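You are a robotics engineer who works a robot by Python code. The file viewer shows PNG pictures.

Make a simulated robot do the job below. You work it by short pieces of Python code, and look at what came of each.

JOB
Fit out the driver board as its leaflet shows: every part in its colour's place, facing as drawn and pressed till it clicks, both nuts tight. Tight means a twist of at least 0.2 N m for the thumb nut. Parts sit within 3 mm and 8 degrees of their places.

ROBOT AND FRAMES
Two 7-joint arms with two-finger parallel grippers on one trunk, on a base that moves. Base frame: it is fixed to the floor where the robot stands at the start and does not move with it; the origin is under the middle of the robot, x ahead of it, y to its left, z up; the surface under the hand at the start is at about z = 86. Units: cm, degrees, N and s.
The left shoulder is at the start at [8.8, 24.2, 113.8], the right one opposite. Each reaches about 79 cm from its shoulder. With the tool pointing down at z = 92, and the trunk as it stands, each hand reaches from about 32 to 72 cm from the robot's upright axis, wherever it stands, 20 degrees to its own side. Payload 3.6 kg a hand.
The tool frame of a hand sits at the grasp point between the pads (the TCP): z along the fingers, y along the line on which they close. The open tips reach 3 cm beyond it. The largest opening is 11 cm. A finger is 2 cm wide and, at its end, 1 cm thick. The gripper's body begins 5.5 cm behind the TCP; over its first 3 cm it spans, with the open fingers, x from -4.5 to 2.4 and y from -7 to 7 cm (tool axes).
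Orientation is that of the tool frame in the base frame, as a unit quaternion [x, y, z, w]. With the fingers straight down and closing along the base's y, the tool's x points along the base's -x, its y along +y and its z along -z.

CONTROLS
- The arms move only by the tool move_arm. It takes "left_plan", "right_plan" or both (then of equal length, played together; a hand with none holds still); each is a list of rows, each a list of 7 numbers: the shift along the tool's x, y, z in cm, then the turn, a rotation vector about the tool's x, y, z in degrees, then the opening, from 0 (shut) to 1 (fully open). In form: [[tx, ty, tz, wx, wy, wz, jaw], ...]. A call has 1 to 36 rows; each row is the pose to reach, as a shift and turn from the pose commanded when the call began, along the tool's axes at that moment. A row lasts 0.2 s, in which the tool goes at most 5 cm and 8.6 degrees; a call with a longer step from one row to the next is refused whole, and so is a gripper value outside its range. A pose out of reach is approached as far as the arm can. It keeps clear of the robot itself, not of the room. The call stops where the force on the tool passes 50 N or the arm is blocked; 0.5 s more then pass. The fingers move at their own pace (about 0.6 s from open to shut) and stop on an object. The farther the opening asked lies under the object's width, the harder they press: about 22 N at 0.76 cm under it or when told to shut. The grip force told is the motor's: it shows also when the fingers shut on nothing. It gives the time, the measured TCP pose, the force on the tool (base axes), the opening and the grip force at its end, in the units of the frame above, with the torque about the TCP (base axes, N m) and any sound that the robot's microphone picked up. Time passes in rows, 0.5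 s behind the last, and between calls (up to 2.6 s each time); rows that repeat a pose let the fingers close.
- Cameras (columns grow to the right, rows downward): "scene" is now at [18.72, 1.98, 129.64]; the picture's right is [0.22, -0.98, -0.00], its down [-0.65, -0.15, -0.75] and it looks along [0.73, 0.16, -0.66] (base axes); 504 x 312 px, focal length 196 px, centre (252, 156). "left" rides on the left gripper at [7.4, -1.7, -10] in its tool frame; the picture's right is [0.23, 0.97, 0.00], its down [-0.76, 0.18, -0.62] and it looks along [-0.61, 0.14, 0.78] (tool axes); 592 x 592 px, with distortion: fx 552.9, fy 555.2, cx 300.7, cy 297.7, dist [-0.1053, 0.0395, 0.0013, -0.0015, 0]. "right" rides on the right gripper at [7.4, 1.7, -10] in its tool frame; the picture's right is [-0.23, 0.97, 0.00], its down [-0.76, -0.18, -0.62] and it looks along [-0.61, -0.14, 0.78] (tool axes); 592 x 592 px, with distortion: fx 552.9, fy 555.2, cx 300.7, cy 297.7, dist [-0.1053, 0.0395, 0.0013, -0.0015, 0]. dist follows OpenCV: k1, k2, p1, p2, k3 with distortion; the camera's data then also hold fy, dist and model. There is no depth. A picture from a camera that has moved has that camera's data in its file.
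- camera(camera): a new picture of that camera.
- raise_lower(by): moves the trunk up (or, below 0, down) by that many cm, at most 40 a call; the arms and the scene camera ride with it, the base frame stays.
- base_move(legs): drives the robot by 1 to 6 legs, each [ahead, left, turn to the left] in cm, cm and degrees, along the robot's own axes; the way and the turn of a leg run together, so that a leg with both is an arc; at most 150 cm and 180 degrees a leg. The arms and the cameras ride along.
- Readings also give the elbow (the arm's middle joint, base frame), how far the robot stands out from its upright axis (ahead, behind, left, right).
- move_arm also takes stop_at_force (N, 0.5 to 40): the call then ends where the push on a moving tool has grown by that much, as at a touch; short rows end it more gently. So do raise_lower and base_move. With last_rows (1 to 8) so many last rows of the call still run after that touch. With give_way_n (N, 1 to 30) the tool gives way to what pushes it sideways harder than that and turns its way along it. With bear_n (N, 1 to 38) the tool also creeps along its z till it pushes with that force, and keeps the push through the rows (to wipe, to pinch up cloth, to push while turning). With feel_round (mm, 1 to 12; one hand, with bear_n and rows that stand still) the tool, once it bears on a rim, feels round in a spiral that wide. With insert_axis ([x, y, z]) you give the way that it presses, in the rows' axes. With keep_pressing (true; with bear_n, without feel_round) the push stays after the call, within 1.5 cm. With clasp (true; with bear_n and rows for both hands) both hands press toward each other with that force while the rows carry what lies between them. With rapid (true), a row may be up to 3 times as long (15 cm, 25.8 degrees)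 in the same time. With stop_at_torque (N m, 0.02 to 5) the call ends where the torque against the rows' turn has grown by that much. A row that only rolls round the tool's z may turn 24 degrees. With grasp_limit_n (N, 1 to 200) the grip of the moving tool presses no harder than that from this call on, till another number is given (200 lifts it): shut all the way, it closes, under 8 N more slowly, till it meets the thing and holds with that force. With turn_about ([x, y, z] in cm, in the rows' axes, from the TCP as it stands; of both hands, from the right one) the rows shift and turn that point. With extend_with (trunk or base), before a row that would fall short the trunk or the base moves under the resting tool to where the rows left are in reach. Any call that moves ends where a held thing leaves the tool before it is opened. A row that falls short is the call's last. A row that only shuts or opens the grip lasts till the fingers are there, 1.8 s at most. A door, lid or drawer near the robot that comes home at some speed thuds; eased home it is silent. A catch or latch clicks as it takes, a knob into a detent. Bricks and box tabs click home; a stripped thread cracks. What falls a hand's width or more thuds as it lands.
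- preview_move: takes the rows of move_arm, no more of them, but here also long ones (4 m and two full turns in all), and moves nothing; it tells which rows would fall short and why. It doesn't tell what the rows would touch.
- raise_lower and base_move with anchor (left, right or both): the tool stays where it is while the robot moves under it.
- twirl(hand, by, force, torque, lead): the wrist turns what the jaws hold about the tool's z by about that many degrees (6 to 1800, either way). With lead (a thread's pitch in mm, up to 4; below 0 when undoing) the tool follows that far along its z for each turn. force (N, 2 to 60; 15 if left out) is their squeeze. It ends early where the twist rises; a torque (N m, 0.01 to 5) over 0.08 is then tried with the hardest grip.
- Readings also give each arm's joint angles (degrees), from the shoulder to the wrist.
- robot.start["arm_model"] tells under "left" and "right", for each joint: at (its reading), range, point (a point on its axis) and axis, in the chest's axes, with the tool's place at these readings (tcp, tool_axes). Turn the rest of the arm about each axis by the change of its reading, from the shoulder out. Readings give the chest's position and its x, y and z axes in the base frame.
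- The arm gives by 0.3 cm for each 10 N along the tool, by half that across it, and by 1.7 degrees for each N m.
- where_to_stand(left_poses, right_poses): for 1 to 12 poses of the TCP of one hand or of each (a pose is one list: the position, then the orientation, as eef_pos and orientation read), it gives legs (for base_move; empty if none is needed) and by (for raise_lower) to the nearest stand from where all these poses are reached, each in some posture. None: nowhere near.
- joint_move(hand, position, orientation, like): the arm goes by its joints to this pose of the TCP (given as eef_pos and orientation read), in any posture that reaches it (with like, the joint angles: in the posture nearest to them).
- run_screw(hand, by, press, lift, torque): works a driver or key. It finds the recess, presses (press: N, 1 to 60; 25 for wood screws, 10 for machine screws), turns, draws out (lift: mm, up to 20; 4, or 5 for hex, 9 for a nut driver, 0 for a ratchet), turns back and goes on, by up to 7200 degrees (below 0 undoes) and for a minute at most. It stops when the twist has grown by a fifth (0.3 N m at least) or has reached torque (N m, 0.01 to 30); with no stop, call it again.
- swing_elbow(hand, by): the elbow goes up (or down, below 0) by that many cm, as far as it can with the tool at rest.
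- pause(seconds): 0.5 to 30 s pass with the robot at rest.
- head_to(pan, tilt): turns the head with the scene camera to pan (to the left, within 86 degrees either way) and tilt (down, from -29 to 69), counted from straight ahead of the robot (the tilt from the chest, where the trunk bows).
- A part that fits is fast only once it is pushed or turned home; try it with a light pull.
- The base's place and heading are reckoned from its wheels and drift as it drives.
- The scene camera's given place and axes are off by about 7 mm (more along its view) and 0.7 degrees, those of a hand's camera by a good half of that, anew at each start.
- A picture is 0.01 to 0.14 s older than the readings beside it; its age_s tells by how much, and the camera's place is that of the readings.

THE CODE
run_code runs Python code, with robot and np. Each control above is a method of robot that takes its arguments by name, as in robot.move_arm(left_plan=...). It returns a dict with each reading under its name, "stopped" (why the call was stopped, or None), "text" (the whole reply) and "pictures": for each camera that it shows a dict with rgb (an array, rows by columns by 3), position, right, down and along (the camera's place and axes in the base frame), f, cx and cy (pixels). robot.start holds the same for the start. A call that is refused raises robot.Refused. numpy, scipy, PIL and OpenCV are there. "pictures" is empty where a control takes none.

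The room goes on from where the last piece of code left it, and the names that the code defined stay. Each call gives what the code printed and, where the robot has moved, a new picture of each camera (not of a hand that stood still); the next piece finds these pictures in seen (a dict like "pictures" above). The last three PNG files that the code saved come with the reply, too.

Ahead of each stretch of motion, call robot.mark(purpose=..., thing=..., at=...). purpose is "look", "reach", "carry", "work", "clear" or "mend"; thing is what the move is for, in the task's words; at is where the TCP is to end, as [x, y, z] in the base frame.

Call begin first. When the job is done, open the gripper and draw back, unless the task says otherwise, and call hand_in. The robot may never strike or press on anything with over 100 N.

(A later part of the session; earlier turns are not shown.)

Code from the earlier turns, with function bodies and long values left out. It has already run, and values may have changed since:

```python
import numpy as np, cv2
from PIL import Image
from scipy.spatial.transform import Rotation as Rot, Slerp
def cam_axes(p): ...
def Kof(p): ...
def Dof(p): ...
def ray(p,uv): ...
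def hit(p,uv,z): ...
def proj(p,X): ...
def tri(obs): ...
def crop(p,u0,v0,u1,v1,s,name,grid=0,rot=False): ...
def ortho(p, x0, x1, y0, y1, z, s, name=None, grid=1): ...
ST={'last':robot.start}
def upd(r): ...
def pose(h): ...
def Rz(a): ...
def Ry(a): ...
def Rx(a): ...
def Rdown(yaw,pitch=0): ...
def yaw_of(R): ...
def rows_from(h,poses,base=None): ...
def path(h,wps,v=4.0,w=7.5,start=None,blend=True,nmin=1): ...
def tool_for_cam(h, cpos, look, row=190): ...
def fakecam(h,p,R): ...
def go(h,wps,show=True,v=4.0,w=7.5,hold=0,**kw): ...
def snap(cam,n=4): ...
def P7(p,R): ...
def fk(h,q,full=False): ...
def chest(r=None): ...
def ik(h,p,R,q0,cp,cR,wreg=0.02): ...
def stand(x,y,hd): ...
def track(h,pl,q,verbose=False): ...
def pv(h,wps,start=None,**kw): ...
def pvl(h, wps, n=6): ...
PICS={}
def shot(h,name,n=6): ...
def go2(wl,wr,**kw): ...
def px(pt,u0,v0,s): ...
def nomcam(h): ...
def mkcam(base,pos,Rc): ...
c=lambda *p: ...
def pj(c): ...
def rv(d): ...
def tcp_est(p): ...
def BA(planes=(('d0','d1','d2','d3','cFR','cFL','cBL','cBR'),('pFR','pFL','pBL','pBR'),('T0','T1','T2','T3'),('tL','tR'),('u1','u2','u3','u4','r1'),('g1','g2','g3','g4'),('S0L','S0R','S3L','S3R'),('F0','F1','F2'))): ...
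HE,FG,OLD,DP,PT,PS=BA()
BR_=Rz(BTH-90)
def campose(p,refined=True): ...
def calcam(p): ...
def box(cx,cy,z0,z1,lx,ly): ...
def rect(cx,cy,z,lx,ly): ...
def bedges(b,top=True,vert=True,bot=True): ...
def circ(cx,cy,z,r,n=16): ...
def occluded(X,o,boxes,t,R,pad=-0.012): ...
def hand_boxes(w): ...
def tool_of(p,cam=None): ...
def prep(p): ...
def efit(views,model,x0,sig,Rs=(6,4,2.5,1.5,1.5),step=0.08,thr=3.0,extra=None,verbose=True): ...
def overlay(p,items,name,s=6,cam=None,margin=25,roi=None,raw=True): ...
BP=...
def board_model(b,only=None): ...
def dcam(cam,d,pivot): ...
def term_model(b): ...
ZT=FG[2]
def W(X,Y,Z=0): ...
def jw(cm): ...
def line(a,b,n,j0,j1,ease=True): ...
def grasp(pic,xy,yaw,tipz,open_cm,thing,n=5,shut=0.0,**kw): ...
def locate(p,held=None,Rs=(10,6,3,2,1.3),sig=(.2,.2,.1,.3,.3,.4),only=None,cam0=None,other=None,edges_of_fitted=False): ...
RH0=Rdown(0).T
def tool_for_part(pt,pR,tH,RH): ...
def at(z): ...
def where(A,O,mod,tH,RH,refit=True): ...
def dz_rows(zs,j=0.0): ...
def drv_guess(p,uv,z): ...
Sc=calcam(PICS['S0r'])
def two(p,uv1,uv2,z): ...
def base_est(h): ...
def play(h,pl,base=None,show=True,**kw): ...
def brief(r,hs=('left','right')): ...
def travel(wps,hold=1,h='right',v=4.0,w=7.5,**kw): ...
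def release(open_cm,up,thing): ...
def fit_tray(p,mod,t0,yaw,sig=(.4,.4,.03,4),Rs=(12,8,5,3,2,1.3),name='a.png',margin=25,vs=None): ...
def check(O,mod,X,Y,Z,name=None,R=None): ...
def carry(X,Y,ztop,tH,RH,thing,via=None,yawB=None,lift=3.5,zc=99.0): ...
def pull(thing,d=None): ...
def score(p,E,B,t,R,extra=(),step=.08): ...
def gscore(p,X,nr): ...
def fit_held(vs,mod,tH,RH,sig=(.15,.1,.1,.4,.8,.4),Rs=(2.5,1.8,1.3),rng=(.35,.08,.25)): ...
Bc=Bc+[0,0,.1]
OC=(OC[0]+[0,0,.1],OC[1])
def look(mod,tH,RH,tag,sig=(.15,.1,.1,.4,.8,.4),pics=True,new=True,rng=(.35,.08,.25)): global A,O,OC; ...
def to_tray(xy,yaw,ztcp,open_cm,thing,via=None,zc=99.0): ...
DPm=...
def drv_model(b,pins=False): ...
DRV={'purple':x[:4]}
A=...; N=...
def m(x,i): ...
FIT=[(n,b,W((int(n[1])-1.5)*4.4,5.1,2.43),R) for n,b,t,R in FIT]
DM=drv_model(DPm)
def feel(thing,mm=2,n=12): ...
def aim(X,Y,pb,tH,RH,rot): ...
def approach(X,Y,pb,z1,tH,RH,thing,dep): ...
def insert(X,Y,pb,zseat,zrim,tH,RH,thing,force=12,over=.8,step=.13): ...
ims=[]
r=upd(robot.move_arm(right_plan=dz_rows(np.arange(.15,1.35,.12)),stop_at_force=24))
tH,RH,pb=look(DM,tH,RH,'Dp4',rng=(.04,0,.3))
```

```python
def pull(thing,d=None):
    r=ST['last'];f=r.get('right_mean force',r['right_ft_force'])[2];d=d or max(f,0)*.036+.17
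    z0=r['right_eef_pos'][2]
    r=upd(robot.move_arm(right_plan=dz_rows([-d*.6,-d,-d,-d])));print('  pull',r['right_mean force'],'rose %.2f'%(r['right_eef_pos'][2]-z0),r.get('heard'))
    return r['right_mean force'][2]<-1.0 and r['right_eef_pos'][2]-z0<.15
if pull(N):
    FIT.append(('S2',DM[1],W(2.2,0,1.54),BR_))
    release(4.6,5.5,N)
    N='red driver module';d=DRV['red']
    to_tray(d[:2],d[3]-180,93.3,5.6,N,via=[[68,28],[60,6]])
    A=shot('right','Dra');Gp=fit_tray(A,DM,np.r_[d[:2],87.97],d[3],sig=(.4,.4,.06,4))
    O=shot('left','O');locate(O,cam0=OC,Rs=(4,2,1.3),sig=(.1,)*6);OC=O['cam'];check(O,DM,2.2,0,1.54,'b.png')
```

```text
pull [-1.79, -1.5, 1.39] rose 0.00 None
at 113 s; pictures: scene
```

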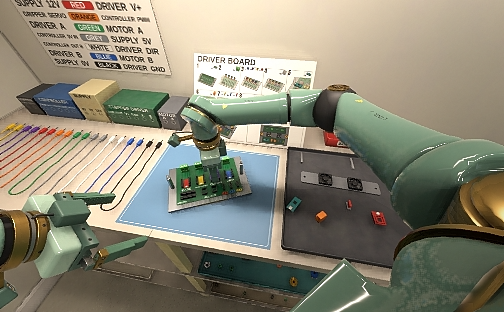

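```python
def pull(thing,d=None):
    z0=ST['last']['right_eef_pos'][2]
    for k in range(2):
        r=ST['last'];f=r.get('right_mean force',r['right_ft_force'])[2];d=max(f,0)*.046+.18
        r=upd(robot.move_arm(right_plan=dz_rows([-d*.6,-d,-d,-d])));print('  pull',r['right_mean force'],'rose %.2f'%(r['right_eef_pos'][2]-z0),r.get('heard'))
        if r['right_mean force'][2]<-1.0 or r['right_eef_pos'][2]-z0>.15: break
    return r['right_mean force'][2]<-1.0 and r['right_eef_pos'][2]-z0<.15
def after(mod,X,Y,Z,name=None):
    global O,OC
    O=shot('left','O');locate(O,cam0=OC,Rs=(4,2,1.3),sig=(.1,)*6);OC=O['cam'];check(O,mod,X,Y,Z,name)
if pull(N):
    FIT.append(('S2',DM[1],W(2.2,0,1.54),BR_))
    release(4.6,5.5,N)
    N='red driver module';d=DRV['red']
    to_tray(d[:2],d[3]-180,93.3,5.6,N,via=[[68,28],[60,6]])
    A=shot('right','Dra');Gp=fit_tray(A,DM,np.r_[d[:2],87.97],d[3],sig=(.4,.4,.06,4))
    after(DM,2.2,0,1.54,'b.png')
```

```text
pull [-1.9, -0.08, -4.02] rose 0.01 None
t=120.1 stop=None
 right pos [51.73, 0.89, 93.2] yaw -103.8 tilt [-0.1  0.5] F [-0.3, -0.1, 0.5] M [0.01, 0.0, 0.0] w 5.60 gf 0.0 q [82, 128, -107, 138, -126, 75, -55]
fit: n [(484, 503)] med [0.32]
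  tray pose [51.81  0.87 87.97 76.57] sd [0.   0.01 0.02 0.12]
fit: n [(1576, 1668)] med [0.26]
  cam shift [ 0.1   0.09 -0.05  0.03  0.04  0.07] sd [0.02 0.02 0.01 0.03 0.04 0.04]
fit: n [(382, 424)] med [0.33]
  seat z [1.564] [0.005]
at 120 s; pictures: scene, right, a.png, b.png
```

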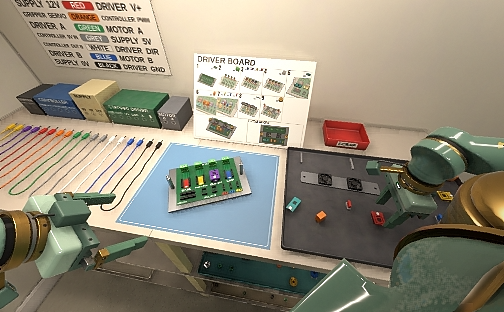

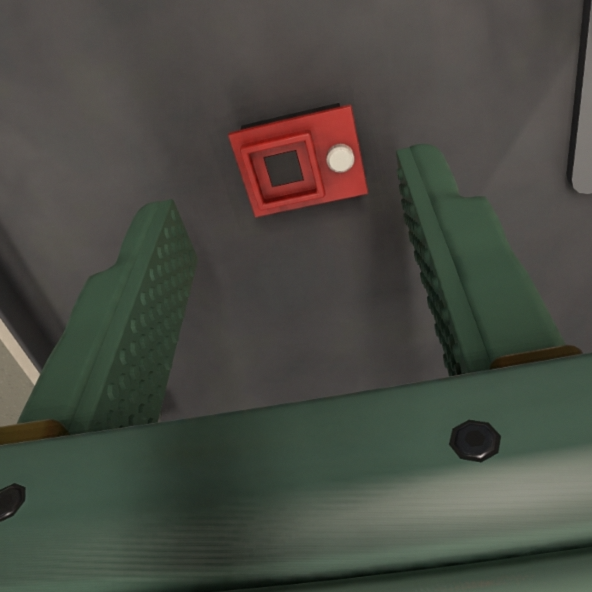

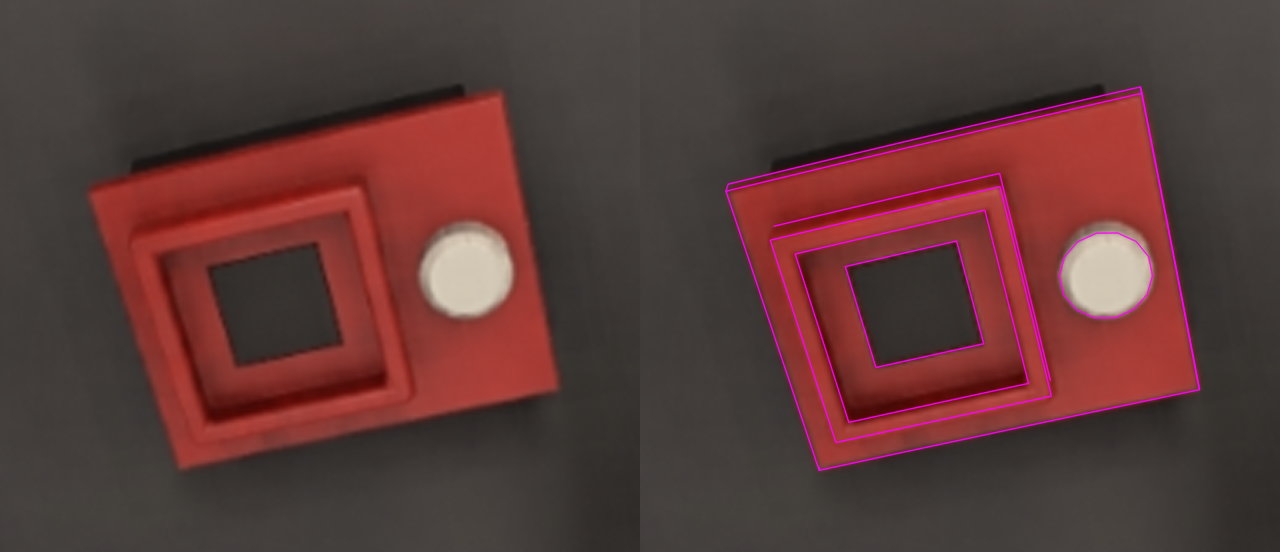

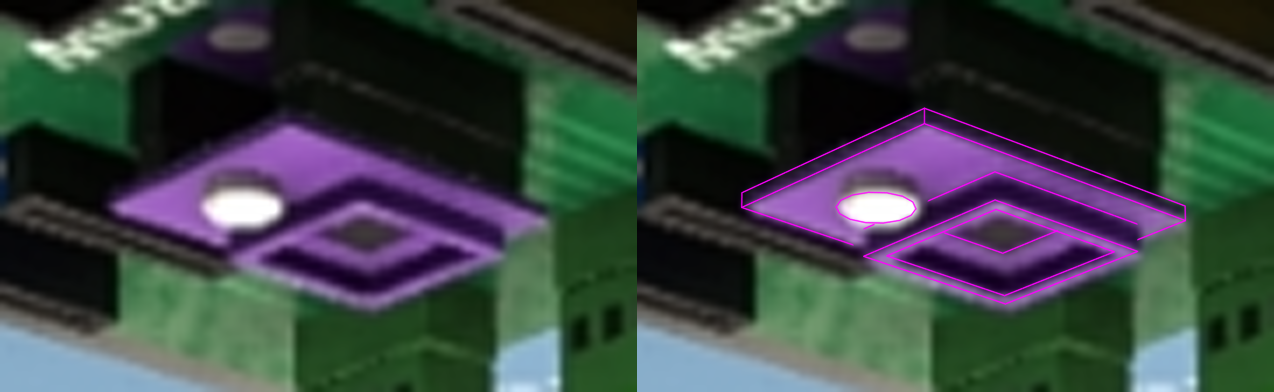

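```python
def heard(r): return 'snap' in str(r.get('heard')) or 'click' in str(r.get('heard'))
def press(thing,force=22,travel_=1.5):
    robot.mark(purpose='work',thing=thing,at=ST['last']['right_eef_pos'])
    r=upd(robot.move_arm(right_plan=dz_rows(np.arange(.18,travel_,.15)),stop_at_force=force));brief(r,('right',));return heard(r)
def seat(mod,X,Y,zseat,zrim,thing,tag,f1=6,f2=20,inside=.08):
    global tH,RH,pb
    ok,z=insert(X,Y,pb,zseat,zrim,tH,RH,thing,force=f1)
    if not ok:
        tH,RH,pb=look(mod,tH,RH,tag+'b',rng=(.04,0,.1),sig=(.05,.05,.08,.3,.5,.3),pics=False)
        if pb[2]<zrim-inside: ok=press(thing,f2)
        elif np.hypot(pb[0]-X,pb[1]-Y)<.2 and pb[2]<zrim+.1: ok=feel(thing,2,f2)
    return ok
r=grasp(A,Gp[:2],Gp[3]-180,87.46,4.8,N)
RH1=RH0@Rz(180);tH=np.array([0,0,ZT-.5]);RH=RH1
carry(-6.6,0,2.06+.8,tH,RH,N,via=[[61,7],[68,30]],yawB=-259)
tH,RH,pb=look(DM,tH,RH,'Dr')
```

```text
t=122.0 stop=None
 right pos [51.67, 0.83, 90.05] yaw -103.2 tilt [ 0.1 -0.2] F [-0.26, -0.53, 0.85] M [-0.02, -0.01, 0.0] w 3.47 gf 22.0 q [82, 124, -114, 135, -131, 70, -50]
t=127.4 stop=None
 right pos [67.44, 53.56, 92.99] yaw 100.7 tilt [ 0.  -0.3] F [0.2, 0.0, 0.5] M [0.0, -0.01, 0.0] w 3.47 gf 21.9 q [81, 18, -82, 72, -139, 106, 129]
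fit: n [(550, 559)] med [0.26]
  cam shift [ 0.03 -0.01 -0.08  0.21  0.21  0.1 ] sd [0.   0.   0.01 0.14 0.09 0.04]
fit: n [(1410, 1451)] med [0.27]
  cam shift [ 0.02  0.   -0.03 -0.02  0.01 -0.01] sd [0.02 0.02 0.01 0.04 0.04 0.04]
fit: n [(368, 410), (241, 258)] med [0.37, 0.38]
  grid [ 0.04  0.   -0.1 ] in tool [ 0.04 -0.    2.07  0.32  0.24  0.31] sd [0.   0.   0.01 0.21 0.2  0.13]
part in board [-6.584  0.027  2.825] [ 0.22 -0.35 -0.23] tool [67.4  53.59 92.9 ]
at 127 s; pictures: scene, right, fit.png
```

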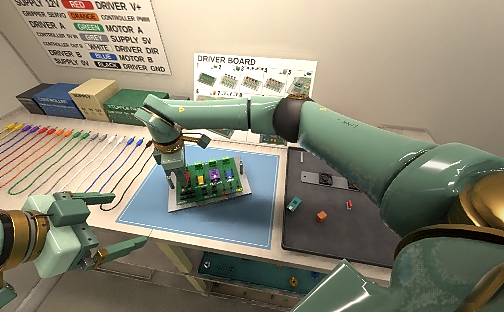

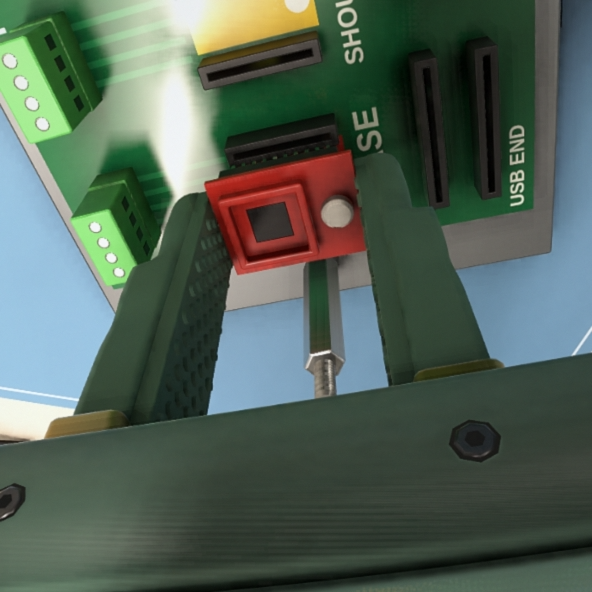

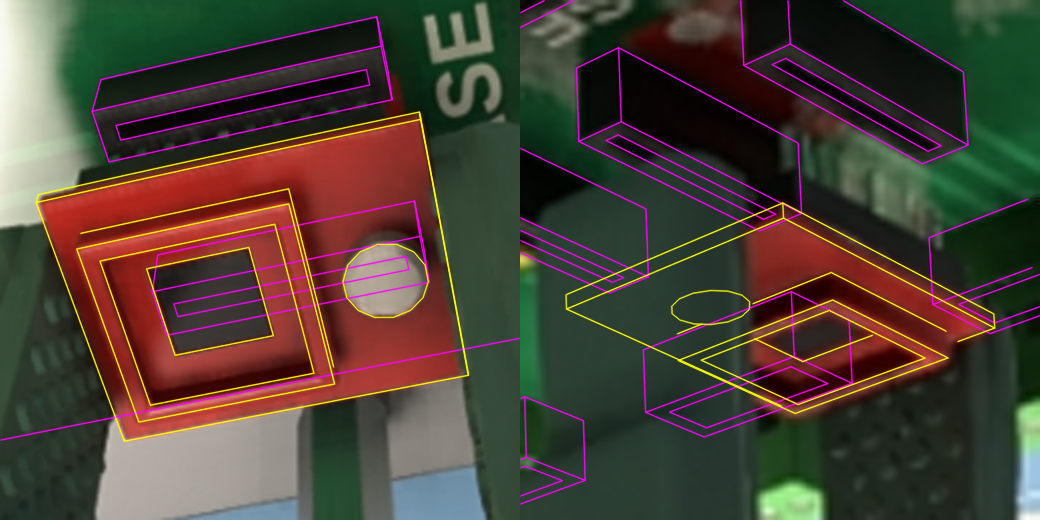

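```python
ok=seat(DM,-6.6,0,1.54,2.06,N,'Dr')
if ok and pull(N):
    FIT.append(('S0',DM[1],W(-6.6,0,1.55),BR_))
    Q=rv(Rdown(100.7).T@np.array([.23,.18,0]));pv_=np.array([0,0,3.]);HE['right']=(pv_+Q@(HE['right'][0]-pv_),Q@HE['right'][1])
    release(4.6,5.5,N)
    N='blue driver module';d=DRV['blue']
    to_tray(d[:2],d[3]-180,93.3,5.6,N,via=[[69,32]])
    A=shot('right','Dba');Gp=fit_tray(A,DM,np.r_[d[:2],87.97],d[3],sig=(.4,.4,.06,4))
    after(DM,-6.6,0,1.55)
```

```text
t=129.7 stop=stopped in row 9 (right hand): the force on the tool changed by as much as was asked; the commanded pose now l
 right pos [67.4, 53.66, 92.32] yaw 100.9 tilt [ 0.1 -0.4] F [-1.3, -0.7, 0.6] M [-0.01, 0.03, -0.03] w 3.47 gf 22.4 q [80, 17, -82, 72, -139, 106, 129]
  origin height now about 2.15 (seat 1.54, rim 2.06)
fit: n [(515, 526)] med [0.31]
  cam shift [ 0.   -0.01 -0.13  0.19  0.26  0.08] sd [0.   0.   0.01 0.13 0.09 0.04]
fit: n [(1317, 1357)] med [0.27]
  cam shift [ 0.   -0.01 -0.    0.01 -0.02  0.01] sd [0.02 0.02 0.01 0.04 0.04 0.04]
fit: n [(366, 410), (250, 270)] med [0.32, 0.37]
  grid [-0.  0.  0.] in tool [ 0.03 -0.    2.08  0.16 -0.3   0.04] sd [0.   0.   0.   0.18 0.18 0.12]
part in board [-6.612  0.048  2.016] [ 0.34 -0.08 -0.18] tool [67.42 53.61 92.1 ]
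t=140.3 stop=stopped in row 3 (right hand): it sank and bears again, or is held from two sides; the commanded pose is now t
 right pos [67.41, 53.5, 91.85] yaw 100.4 tilt [0.1 0.1] F [-0.49, -0.72, 8.06] M [-0.03, 0.11, -0.07] w 3.47 gf 22.3 q [80, 17, -82, 71, -139, 105, 129]
 the right tool went since the first touch: [0.0, -0.02, -0.47]
 heard: snap
  pull [-2.47, 0.18, -10.48] rose 0.05 None
t=148.2 stop=None
 right pos [66.39, -15.11, 93.14] yaw -136.8 tilt [0.2 0.2] F [0.0, -0.2, -0.1] M [-0.03, 0.02, 0.01] w 5.62 gf 0.1 q [81, 112, -99, 87, -104, 78, -62]
fit: n [(479, 503)] med [0.33]
  tray pose [ 66.86 -15.1   87.93  42.71] sd [0.01 0.   0.02 0.11]
fit: n [(1440, 1509)] med [0.29]
  cam shift [ 0.02 -0.02 -0.01  0.02  0.02  0.01] sd [0.02 0.02 0.01 0.04 0.04 0.04]
fit: n [(405, 455)] med [0.32]
  seat z [1.616] [0.004]
at 148 s; pictures: scene, right, a.png
```

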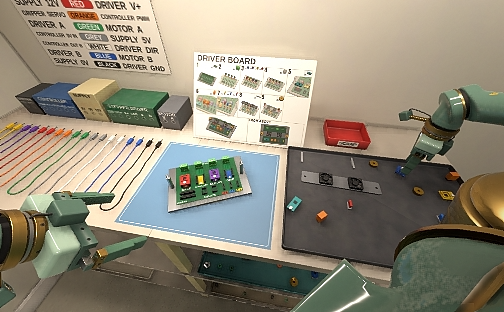

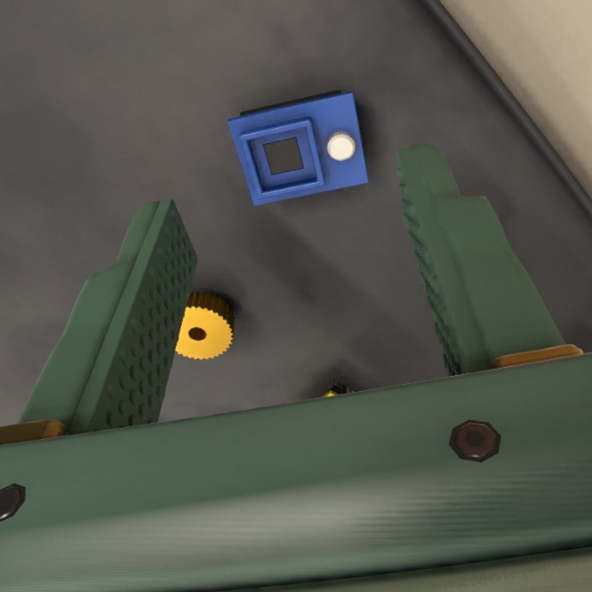

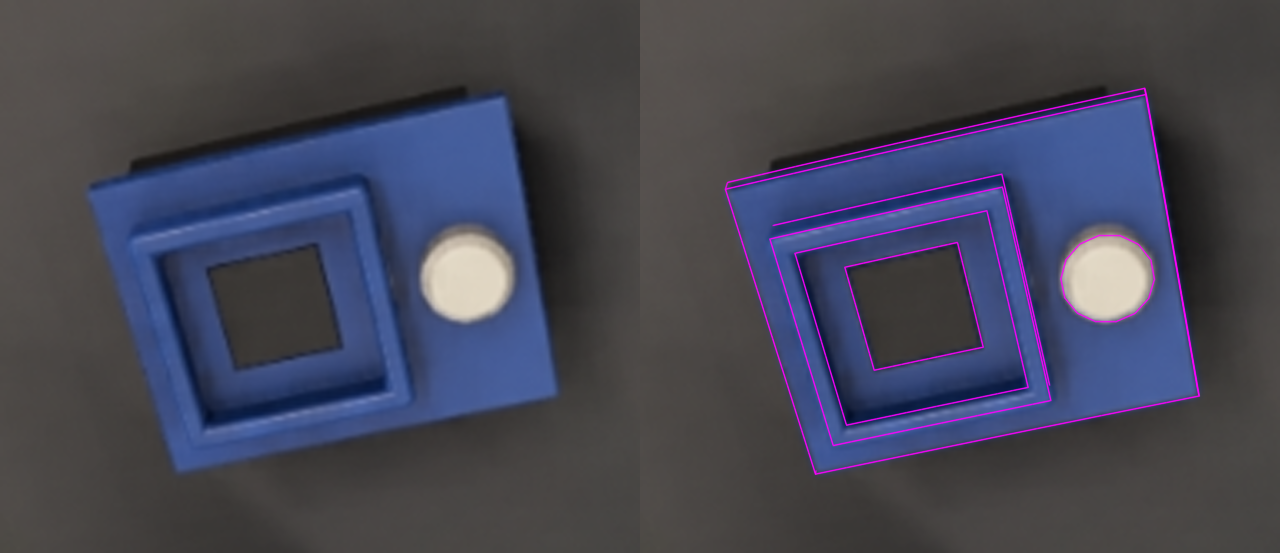

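```python
def pull(thing,d=None):
    z0=ST['last']['right_eef_pos'][2]
    for k in range(3):
        r=ST['last'];f=r['right_ft_force'][2] if k==0 else r['right_mean force'][2];d=max(f,-1)*.036+.12
        r=upd(robot.move_arm(right_plan=dz_rows([-d*.6,-d,-d,-d])));print('  pull from',f,r['right_mean force'],'rose %.2f'%(r['right_eef_pos'][2]-z0),r.get('heard'))
        if r['right_mean force'][2]<-1.0 or r['right_eef_pos'][2]-z0>.15: break
    return r['right_mean force'][2]<-1.0 and r['right_eef_pos'][2]-z0<.15
def fit6(O,mod,X,Y,Z):
    E,B=mod
    def m(x,i): return E,B,W(X,Y,x[0]),BR_@rv([x[1],x[2],0]),None
    x,sd=efit([O],m,[Z,0,0],[.2,2,2],Rs=(3,2,1.3),extra=lambda i:[(board_model(BP)[1],Bc,BR_)]+[f[1:] for f in FIT if np.linalg.norm(f[2]-W(X,Y,Z))>.4]);print(x.round(3),sd.round(3))
fit6(O,DM,-6.6,0,1.55);fit6(O,DM,2.2,0,1.55)
q=dict(O);q['rgb']=(255*(O['rgb']/255.)**.6).astype('u1');crop(q,270,85,450,200,7,'a.png',rot=True)
```

```text
fit: n [(385, 455)] med [0.25]
[ 1.624  0.653 -0.4  ] [0.004 0.195 0.264]
fit: n [(361, 425)] med [0.29]
[ 1.559e+00 -1.000e-03 -3.640e-01] [0.005 0.24  0.283]
at 148 s; pictures: a.png
```

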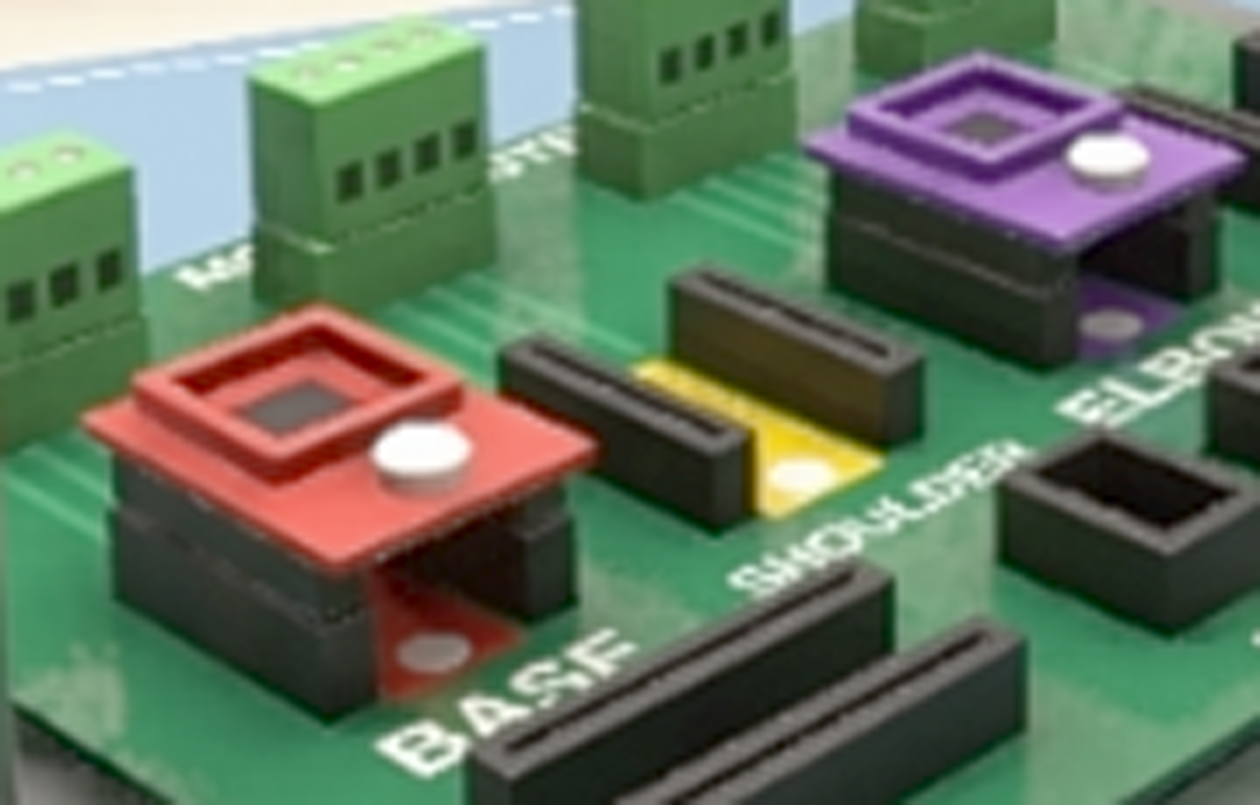

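```python
r=grasp(A,Gp[:2],Gp[3]-180,87.46,4.8,N)
tH=np.array([0,0,ZT-.5]);RH=RH1
carry(6.6,0,2.06+.8,tH,RH,N,via=[[66,28]],yawB=-259,zc=98.5)
tH,RH,pb=look(DM,tH,RH,'Db')
```

```text
t=150.2 stop=None
 right pos [67.12, -15.05, 90.28] yaw -137.0 tilt [-0.1 -0.1] F [-0.03, -0.23, -0.18] M [0.0, -0.01, 0.0] w 3.47 gf 22.2 q [82, 108, -104, 84, -101, 72, -60]
t=154.7 stop=None
 right pos [69.62, 40.63, 92.83] yaw 100.7 tilt [ 0.1 -0.1] F [-0.2, 0.3, 0.5] M [-0.01, -0.01, -0.01] w 3.47 gf 21.8 q [83, 41, -88, 93, -131, 100, 130]
fit: n [(474, 506)] med [0.22]
  cam shift [ 0.07 -0.07 -0.09  0.05 -0.1   0.2 ] sd [0.   0.   0.01 0.06 0.08 0.04]
fit: n [(1405, 1452)] med [0.29]
  cam shift [-0.    0.01  0.01 -0.03 -0.03 -0.01] sd [0.02 0.01 0.01 0.04 0.04 0.04]
fit: n [(352, 403), (314, 333)] med [0.32, 0.44]
  grid [-0.21  0.    0.1 ] in tool [-0.22 -0.01  2.26  0.11 -0.11  0.14] sd [0.   0.   0.01 0.21 0.18 0.14]
part in board [ 6.321 -0.134  2.431] [0.24 0.03 0.12] tool [69.66 40.62 92.69]
at 155 s; pictures: scene, right, fit.png
```

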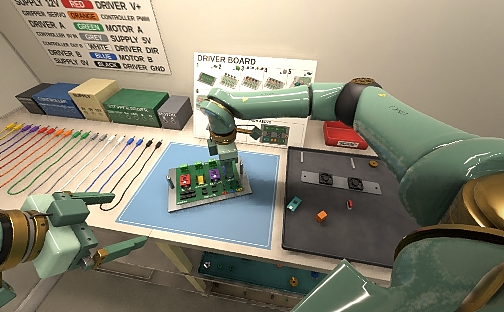

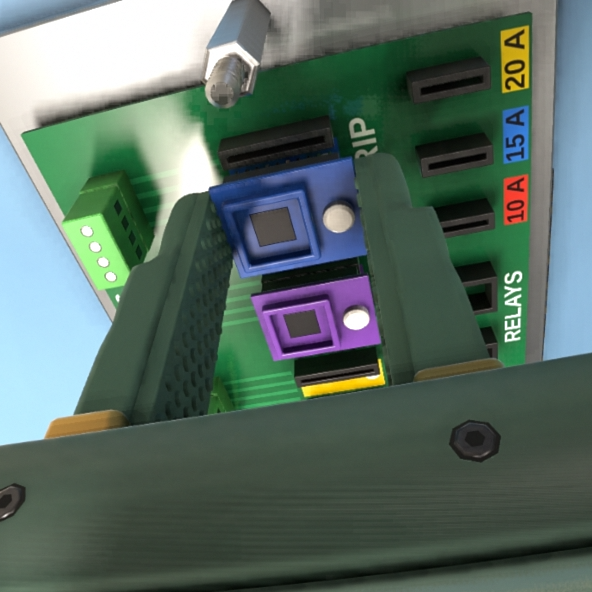

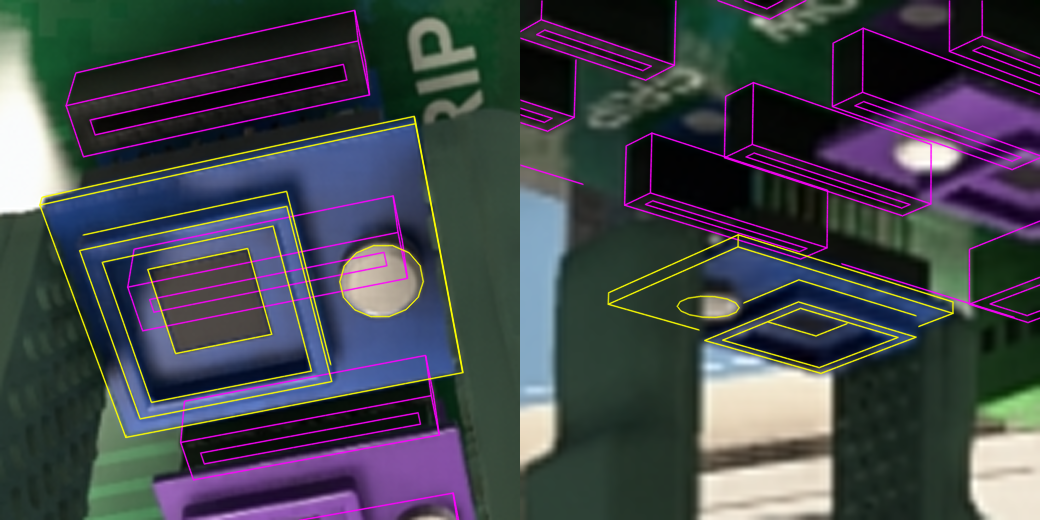

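```python
ok=seat(DM,6.6,0,1.54,2.06,N,'Db')
if ok and pull(N):
    FIT.append(('S3',DM[1],W(6.6,0,1.55),BR_))
    release(4.6,5.5,N)
    N='yellow driver module';d=DRV['yellow']
    to_tray(d[:2],d[3]-180,93.4,5.4,N,via=[[66,28],[63,0]])
    A=shot('right','Dya');Gp=fit_tray(A,DM,np.r_[d[:2],87.97],d[3],sig=(.4,.4,.06,4))
    after(DM,6.6,0,1.55)
```

```text
t=157.2 stop=stopped in row 10 (right hand): the force on the tool changed by as much as was asked; the commanded pose now 
 right pos [69.86, 40.34, 92.42] yaw 100.9 tilt [-0.1  0.1] F [-1.4, 1.5, 2.0] M [0.05, 0.04, 0.0] w 3.47 gf 22.2 q [83, 42, -88, 93, -131, 99, 129]
  origin height now about 2.02 (seat 1.54, rim 2.06)
fit: n [(401, 417)] med [0.22]
  cam shift [ 0.01  0.02 -0.12 -0.02 -0.19  0.16] sd [0.   0.   0.01 0.07 0.08 0.04]
fit: n [(1305, 1358)] med [0.28]
  cam shift [-0.01  0.02 -0.   -0.02 -0.03 -0.  ] sd [0.02 0.01 0.01 0.04 0.04 0.04]
fit: n [(356, 403), (309, 334)] med [0.34, 0.39]
  grid [-0.  0.  0.] in tool [-0.22 -0.01  2.27  0.01  0.1   0.08] sd [0.   0.   0.01 0.19 0.18 0.13]
part in board [6.599 0.05  2.047] [ 0.25 -0.01  0.09] tool [69.9  40.37 92.32]
t=162.3 stop=stopped in row 3 (right hand): it sank and bears again, or is held from two sides; the commanded pose is now t
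 right pos [69.85, 40.33, 91.89] yaw 100.9 tilt [0.3 0.2] F [-0.38, 1.85, 7.93] M [-0.05, 0.13, 0.02] w 3.47 gf 21.9 q [82, 42, -88, 93, -132, 99, 130]
 the right tool went since the first touch: [-0.05, -0.01, -0.48]
 heard: snap
  pull from 1.3 [-1.54, 0.65, -1.48] rose 0.00 None
t=169.1 stop=None
 right pos [56.73, -22.83, 93.15] yaw 168.9 tilt [-0.1  0.1] F [0.0, 0.0, 1.0] M [-0.01, -0.02, 0.0] w 5.33 gf 0.1 q [87, 126, -106, 87, -104, 78, -22]
fit: n [(476, 503)] med [0.23]
  tray pose [ 56.88 -22.81  87.95 -11.11] sd [0.01 0.   0.02 0.11]
fit: n [(1291, 1361)] med [0.28]
  cam shift [ 0.   -0.02 -0.    0.04  0.03 -0.  ] sd [0.02 0.02 0.01 0.04 0.04 0.04]
fit: n [(403, 423)] med [0.43]
  seat z [1.555] [0.005]
at 169 s; pictures: scene, right, a.png
```

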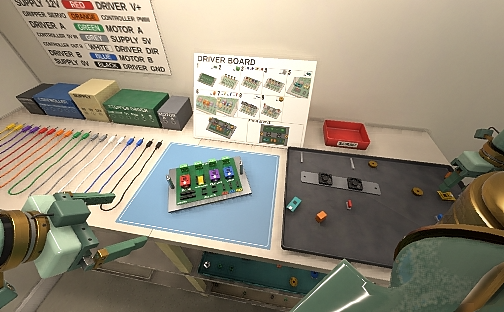

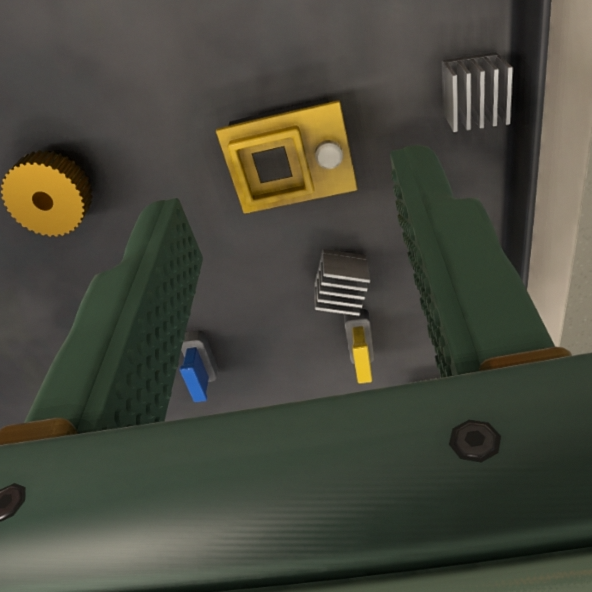

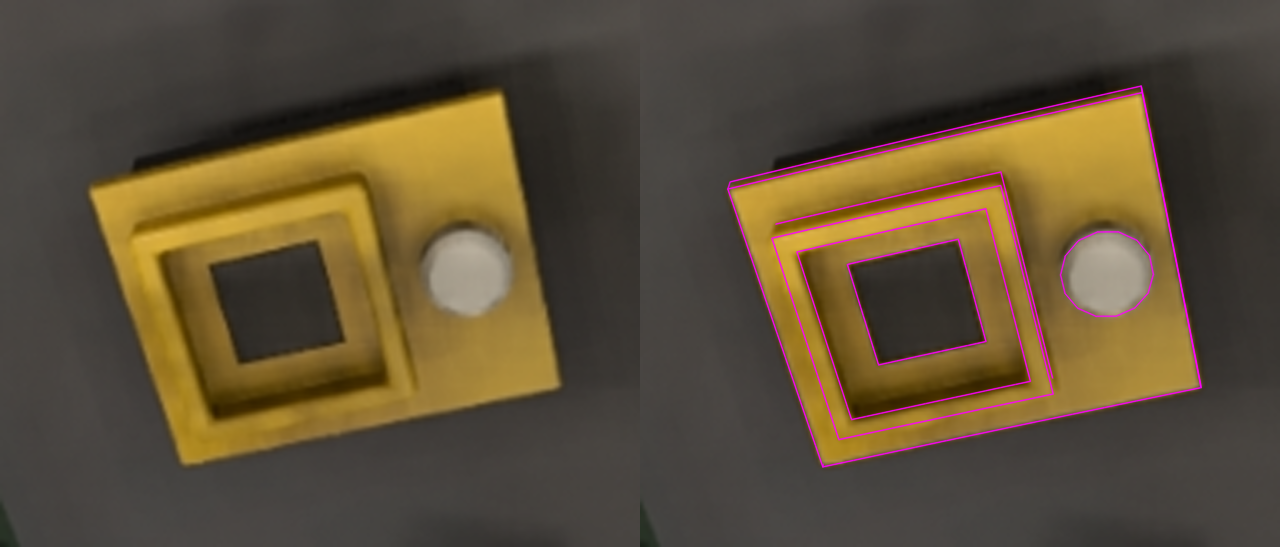

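```python
r=grasp(A,Gp[:2],Gp[3]-180,87.46,4.6,N)
tH=np.array([0,0,ZT-.5]);RH=RH1
carry(-2.2,0,2.06+.9,tH,RH,N,via=[[63,0],[67,30]],yawB=-259,zc=98.7)
tH,RH,pb=look(DM,tH,RH,'Dy')
ims=[cv2.resize(p['rgb'][v-45:v+45,u-45:u+45],None,fx=5,fy=5,interpolation=cv2.INTER_CUBIC) for p,u,v in ((PICS['Dya'],477,92),(PICS['Dya'],342,283),(PICS['Dpa'],261,360))]
Image.fromarray(np.concatenate(ims,1)).save('a.png')
```

```text
t=171.1 stop=None
 right pos [56.87, -22.73, 89.97] yaw 168.8 tilt [0.4 0.1] F [0.12, 0.19, 0.22] M [-0.02, -0.01, -0.02] w 3.48 gf 22.3 q [91, 125, -113, 85, -104, 73, -21]
t=176.0 stop=None
 right pos [67.97, 49.2, 93.31] yaw 101.0 tilt [ 0.2 -0.1] F [0.1, 0.1, 0.2] M [-0.01, 0.03, 0.02] w 3.48 gf 22.6 q [84, 27, -86, 83, -133, 103, 132]
fit: n [(438, 442)] med [0.24]
  cam shift [-0.01 -0.07 -0.09  0.15 -0.07  0.14] sd [0.   0.   0.01 0.1  0.08 0.03]
fit: n [(1179, 1211)] med [0.28]
  cam shift [ 0.01  0.02 -0.01 -0.01 -0.01  0.  ] sd [0.02 0.02 0.01 0.04 0.05 0.05]
fit: n [(349, 405), (287, 298)] med [0.31, 0.32]
  grid [-0.07  0.   -0.05] in tool [-0.09 -0.01  2.12  0.1  -0.89  0.04] sd [0.   0.   0.   0.2  0.19 0.13]
part in board [-2.184 -0.204  3.054] [0.41 0.99 0.29] tool [67.99 49.08 93.18]
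at 176 s; pictures: scene, right, fit.png, a.png
```

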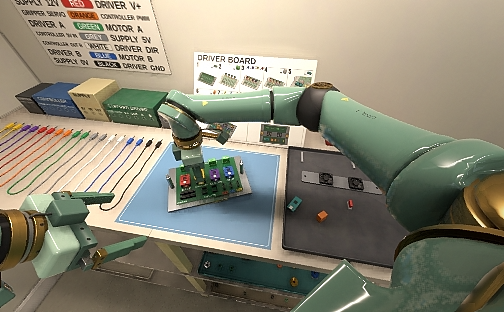

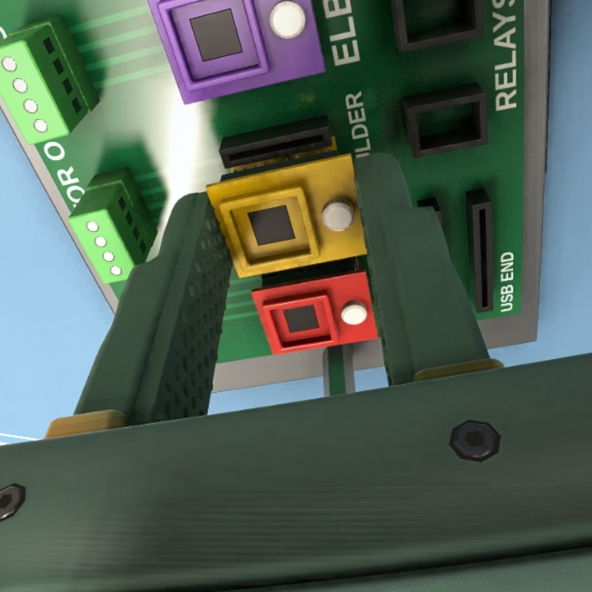

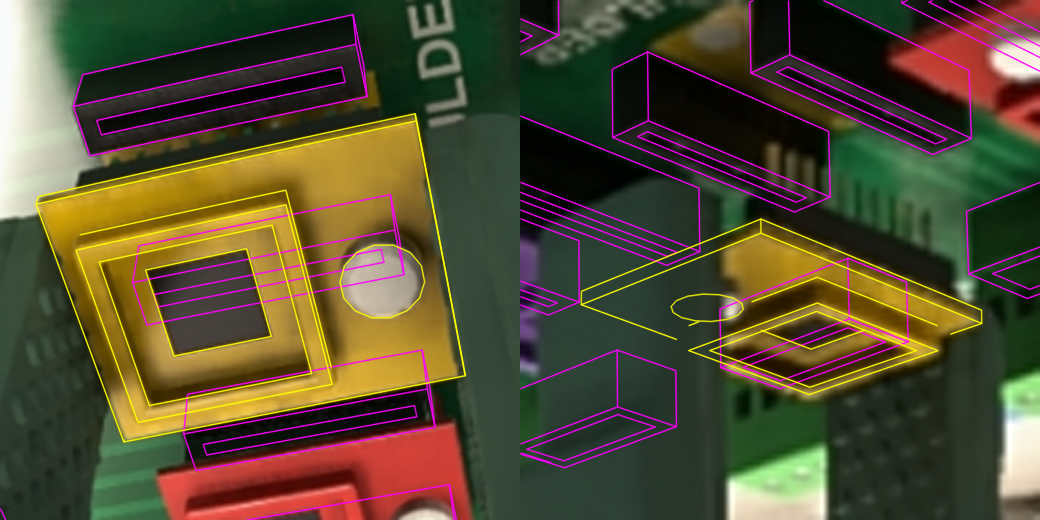

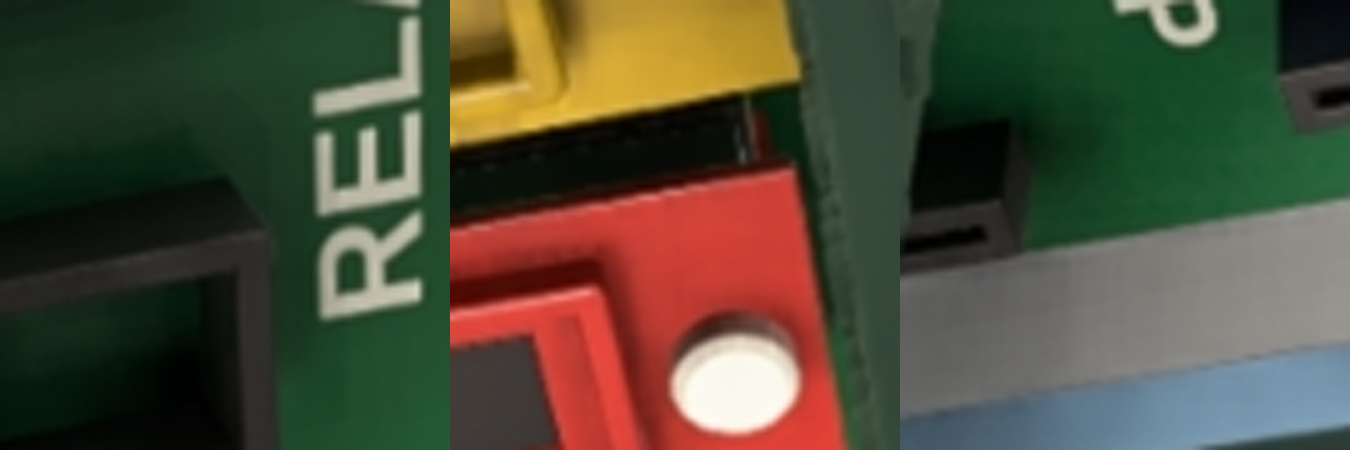

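```python
G3a=PICS['G3a']
ims=[cv2.resize(p['rgb'][v-hw:v+hw,u-hw:u+hw],(450,450),interpolation=cv2.INTER_CUBIC) for p,u,v,hw in ((G3a,345,288,45),(G3a,525,326,45),(PICS['S0r'],241,180,22))]
Image.fromarray(np.concatenate(ims,1)).save('a.png')
a=lambda *p:px(p,170,70,4.5)
print(tri([(calcam(G3a),(346,298)),(Sc,a(319,508))]))
```

```text
(array([ 51.75427367, -22.3652671 ,  88.14732813]), [array([0.5, 0.3]), array([ 0.2, -0.2])])
at 176 s; pictures: a.png
```

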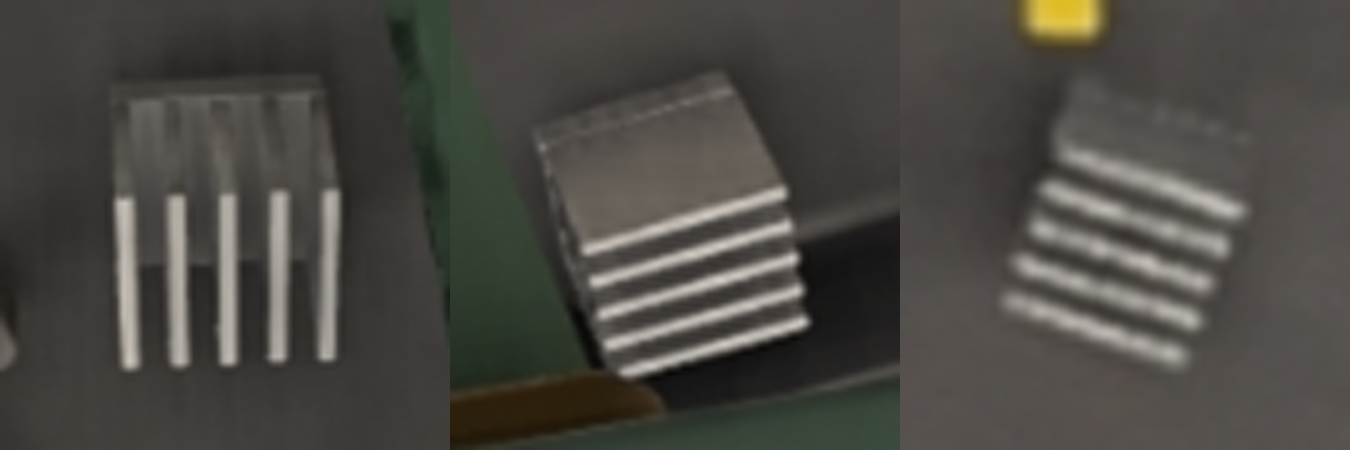

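```python
HP=dict(l=1.6,w=1.6,h=1.4,ft=.12,bh=.25,bl=1.62)
def hs_model(b,low=True):
    # origin: centre of the fins' top; fins run along Y
    B=[box(0,0,-b['h'],-b['h']+b['bh'],b['bl'],b['bl'])];E=bedges(B[0],vert=False) if low else []
    for i in range(5):
        x=(i-2)*(b['w']-b['ft'])/4;B.append(box(x,0,-b['h']+b['bh'],0,b['ft'],b['l']));E+=rect(x,0,0,b['ft'],b['l'])
    if low:
        for sx in (-1,1):
            for sy in (-1,1): E.append((np.array([sx*b['w']/2,sy*b['l']/2,0]),np.array([sx*b['w']/2,sy*b['l']/2,-b['h']+b['bh']])))
    return E,B
Gc=calcam(G3a);c=lambda *p:px(p,300,243,5)
P=hit(Gc,[c(115,198),c(341,190),c(336,360),c(121,368)],88.15);print(P.mean(0),np.linalg.norm(np.roll(P,1,0)-P,axis=1),np.degrees(np.arctan2(*(P[1]-P[0])[1::-1])))
y1=np.degrees(np.arctan2(*(P[1]-P[0])[1::-1]));p1=P.mean(0)
c=lambda *p:px(p,480,281,5);P=hit(Gc,[c(585-450,245),c(787-450,185),c(811-450,325),c(622-450,381)],88.15);p2=P.mean(0);y2=np.degrees(np.arctan2(*(P[2]-P[1])[1::-1]));print(p2,y2)
HP.update(l=1.55,w=1.55,bl=1.58)
ks=list(HP);vs=[G3a,PICS['S0r'],G3a,PICS['S0r']]
def m(x,i):
    b=dict(HP);b.update(zip(ks,x[16:]));return (*hs_model(b),x[4*i:4*i+3],Rz(x[4*i+3]),None)
x,sd=efit(vs,m,np.r_[p1,y1,p1,y1,p2,y2,p2,y2,[HP[k] for k in ks]],np.r_[[.1,.1,.03,2]*4,.06,.06,.15,.02,.06,.06],Rs=(2,1.5,1.3,1.3))
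HP.update(zip(ks,x[16:].round(3).tolist()));print(x[:16].round(2),HP)
ims=[cv2.resize(overlay(vs[i],[(*hs_model(HP),x[4*i:4*i+3],Rz(x[4*i+3]),(255,255,0))],None,margin=10,raw=False,s=8),(500,520)) for i in (0,2)]
Image.fromarray(np.concatenate(ims,1)).save('a.png')
HS={'mid':x[:4],'wall':x[8:12]}
P=hit(Sc,[a(77,92),a(171,85),a(183,176),a(92,183)],88.15);HS['right']=np.r_[P.mean(0),np.degrees(np.arctan2(*(P[2]-P[1])[1::-1]))]
t,R=np.array([47.82,-4.84,92.86]),Rdown(-144.1);fc=mkcam(A,t+R@HE['right'][0],R@HE['right'][1])
P=hit(fc,[(255,350),(289,371),(265,392),(231,372)],88.15);HS['near']=np.r_[P.mean(0),np.degrees(np.arctan2(*(P[2]-P[1])[1::-1]))]
print({k:v.round(1) for k,v in HS.items()})
```

```text
[ 51.70581497 -22.35010218  88.15      ] [1.60158235 1.62177973 1.59619693 1.62029995] -34.70724814999352
[ 56.44154574 -28.42947875  88.15      ] -104.45455834940093
fit: n [(329, 330), (314, 320), (99, 99), (307, 318)] med [0.19, 0.24, 0.09, 0.24]
[  51.7   -22.36   88.15  -34.17   51.78  -22.39   88.15  -33.66   56.41
  -28.42   88.15 -104.31   56.46  -28.41   88.15 -104.13] {'l': 1.618, 'w': 1.618, 'h': 1.443, 'ft': 0.141, 'bh': 0.193, 'bl': 1.609}
{'mid': array([ 51.7, -22.4,  88.1, -34.2]), 'wall': array([  56.4,  -28.4,   88.2, -104.3]), 'right': array([ 44. , -23.5,  88.2, -11.2]), 'near': array([ 39.8,  -6.8,  88.2, 163.6])}
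at 176 s; pictures: a.png
```

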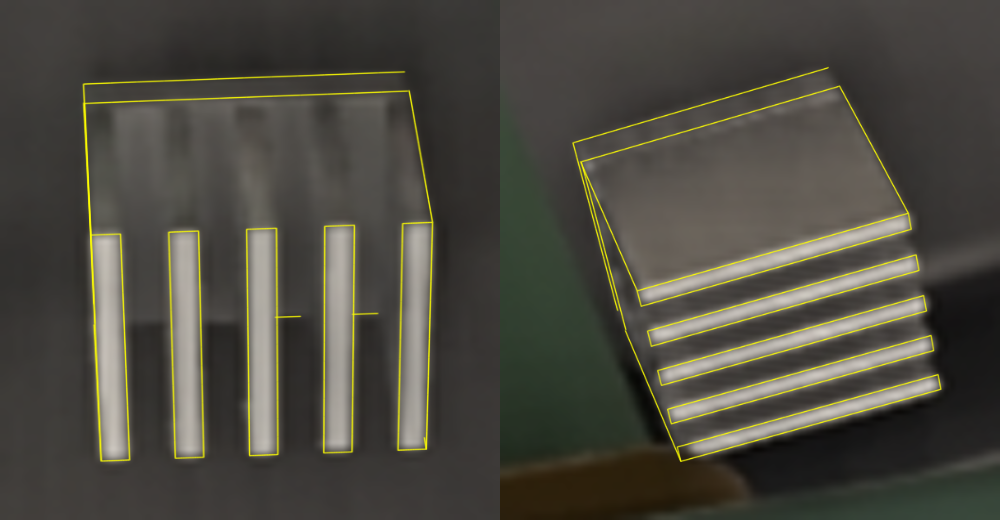

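```python
HP.update(l=1.6,w=1.6,h=1.4,ft=.135,bh=.2,bl=1.6);HM=hs_model(HP)
ok=seat(DM,-2.2,0,1.54,2.06,N,'Dy')
if ok and pull(N):
    FIT.append(('S1',DM[1],W(-2.2,0,1.55),BR_))
    release(4.6,5.5,N)
    N='heat sink';d=HS['right']
    to_tray(d[:2],d[3]-180,93.5,3.6,N,via=[[66,28],[60,-2]])
    A=shot('right','tray_H1');Gp=fit_tray(A,HM,np.r_[d[:2],88.15],d[3],sig=(.4,.4,.06,4),Rs=(5,3,2,1.3))
    after(DM,-2.2,0,1.55)
```

```text
t=178.2 stop=stopped in row 9 (right hand): the force on the tool changed by as much as was asked; the commanded pose now l
 right pos [68.29, 49.11, 92.25] yaw 100.8 tilt [ 0.  -1.1] F [-0.9, -2.0, 1.0] M [-0.04, 0.02, -0.01] w 3.48 gf 21.8 q [83, 25, -87, 80, -133, 103, 131]
  origin height now about 1.99 (seat 1.54, rim 2.06)
fit: n [(446, 451)] med [0.26]
  cam shift [ 0.    0.03 -0.08 -0.   -0.19  0.16] sd [0.   0.   0.01 0.09 0.08 0.03]
fit: n [(1063, 1086)] med [0.27]
  cam shift [-0.02 -0.03  0.   -0.02 -0.   -0.04] sd [0.02 0.02 0.01 0.04 0.05 0.05]
fit: n [(364, 406), (278, 295)] med [0.31, 0.34]
  grid [-0.  0.  0.] in tool [-0.08 -0.    2.12  0.06 -0.01  0.09] sd [0.   0.   0.   0.18 0.18 0.12]
part in board [-2.211  0.004  2.054] [ 0.11 -0.18  0.2 ] tool [68.2  49.2  92.17]
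t=188.6 stop=stopped in row 3 (right hand): it sank and bears again, or is held from two sides; the commanded pose is now t
 right pos [68.21, 49.26, 91.82] yaw 100.9 tilt [ 0.1 -0.6] F [1.34, -0.2, 7.44] M [-0.05, 0.06, -0.01] w 3.48 gf 21.5 q [82, 26, -87, 80, -134, 102, 131]
 the right tool went since the first touch: [0.01, -0.02, -0.46]
 heard: snap
  pull from -1.1 [-1.71, -0.9, -1.53] rose 0.00 None
t=196.0 stop=None
 right pos [44.12, -23.47, 93.51] yaw 168.8 tilt [0.3 0.2] F [-0.3, -0.1, -1.1] M [-0.01, 0.01, -0.01] w 3.60 gf 0.1 q [76, 144, -111, 100, -93, 63, -27]
fit: n [(191, 318)] med [0.29]
  tray pose [ 43.99 -23.45  88.17 -10.46] sd [0.02 0.01 0.05 0.29]
fit: n [(1131, 1198)] med [0.29]
  cam shift [-0.   -0.01  0.02  0.03 -0.02  0.02] sd [0.02 0.02 0.01 0.04 0.04 0.05]
fit: n [(391, 425)] med [0.33]
  seat z [1.58] [0.004]
at 196 s; pictures: scene, right, a.png
```

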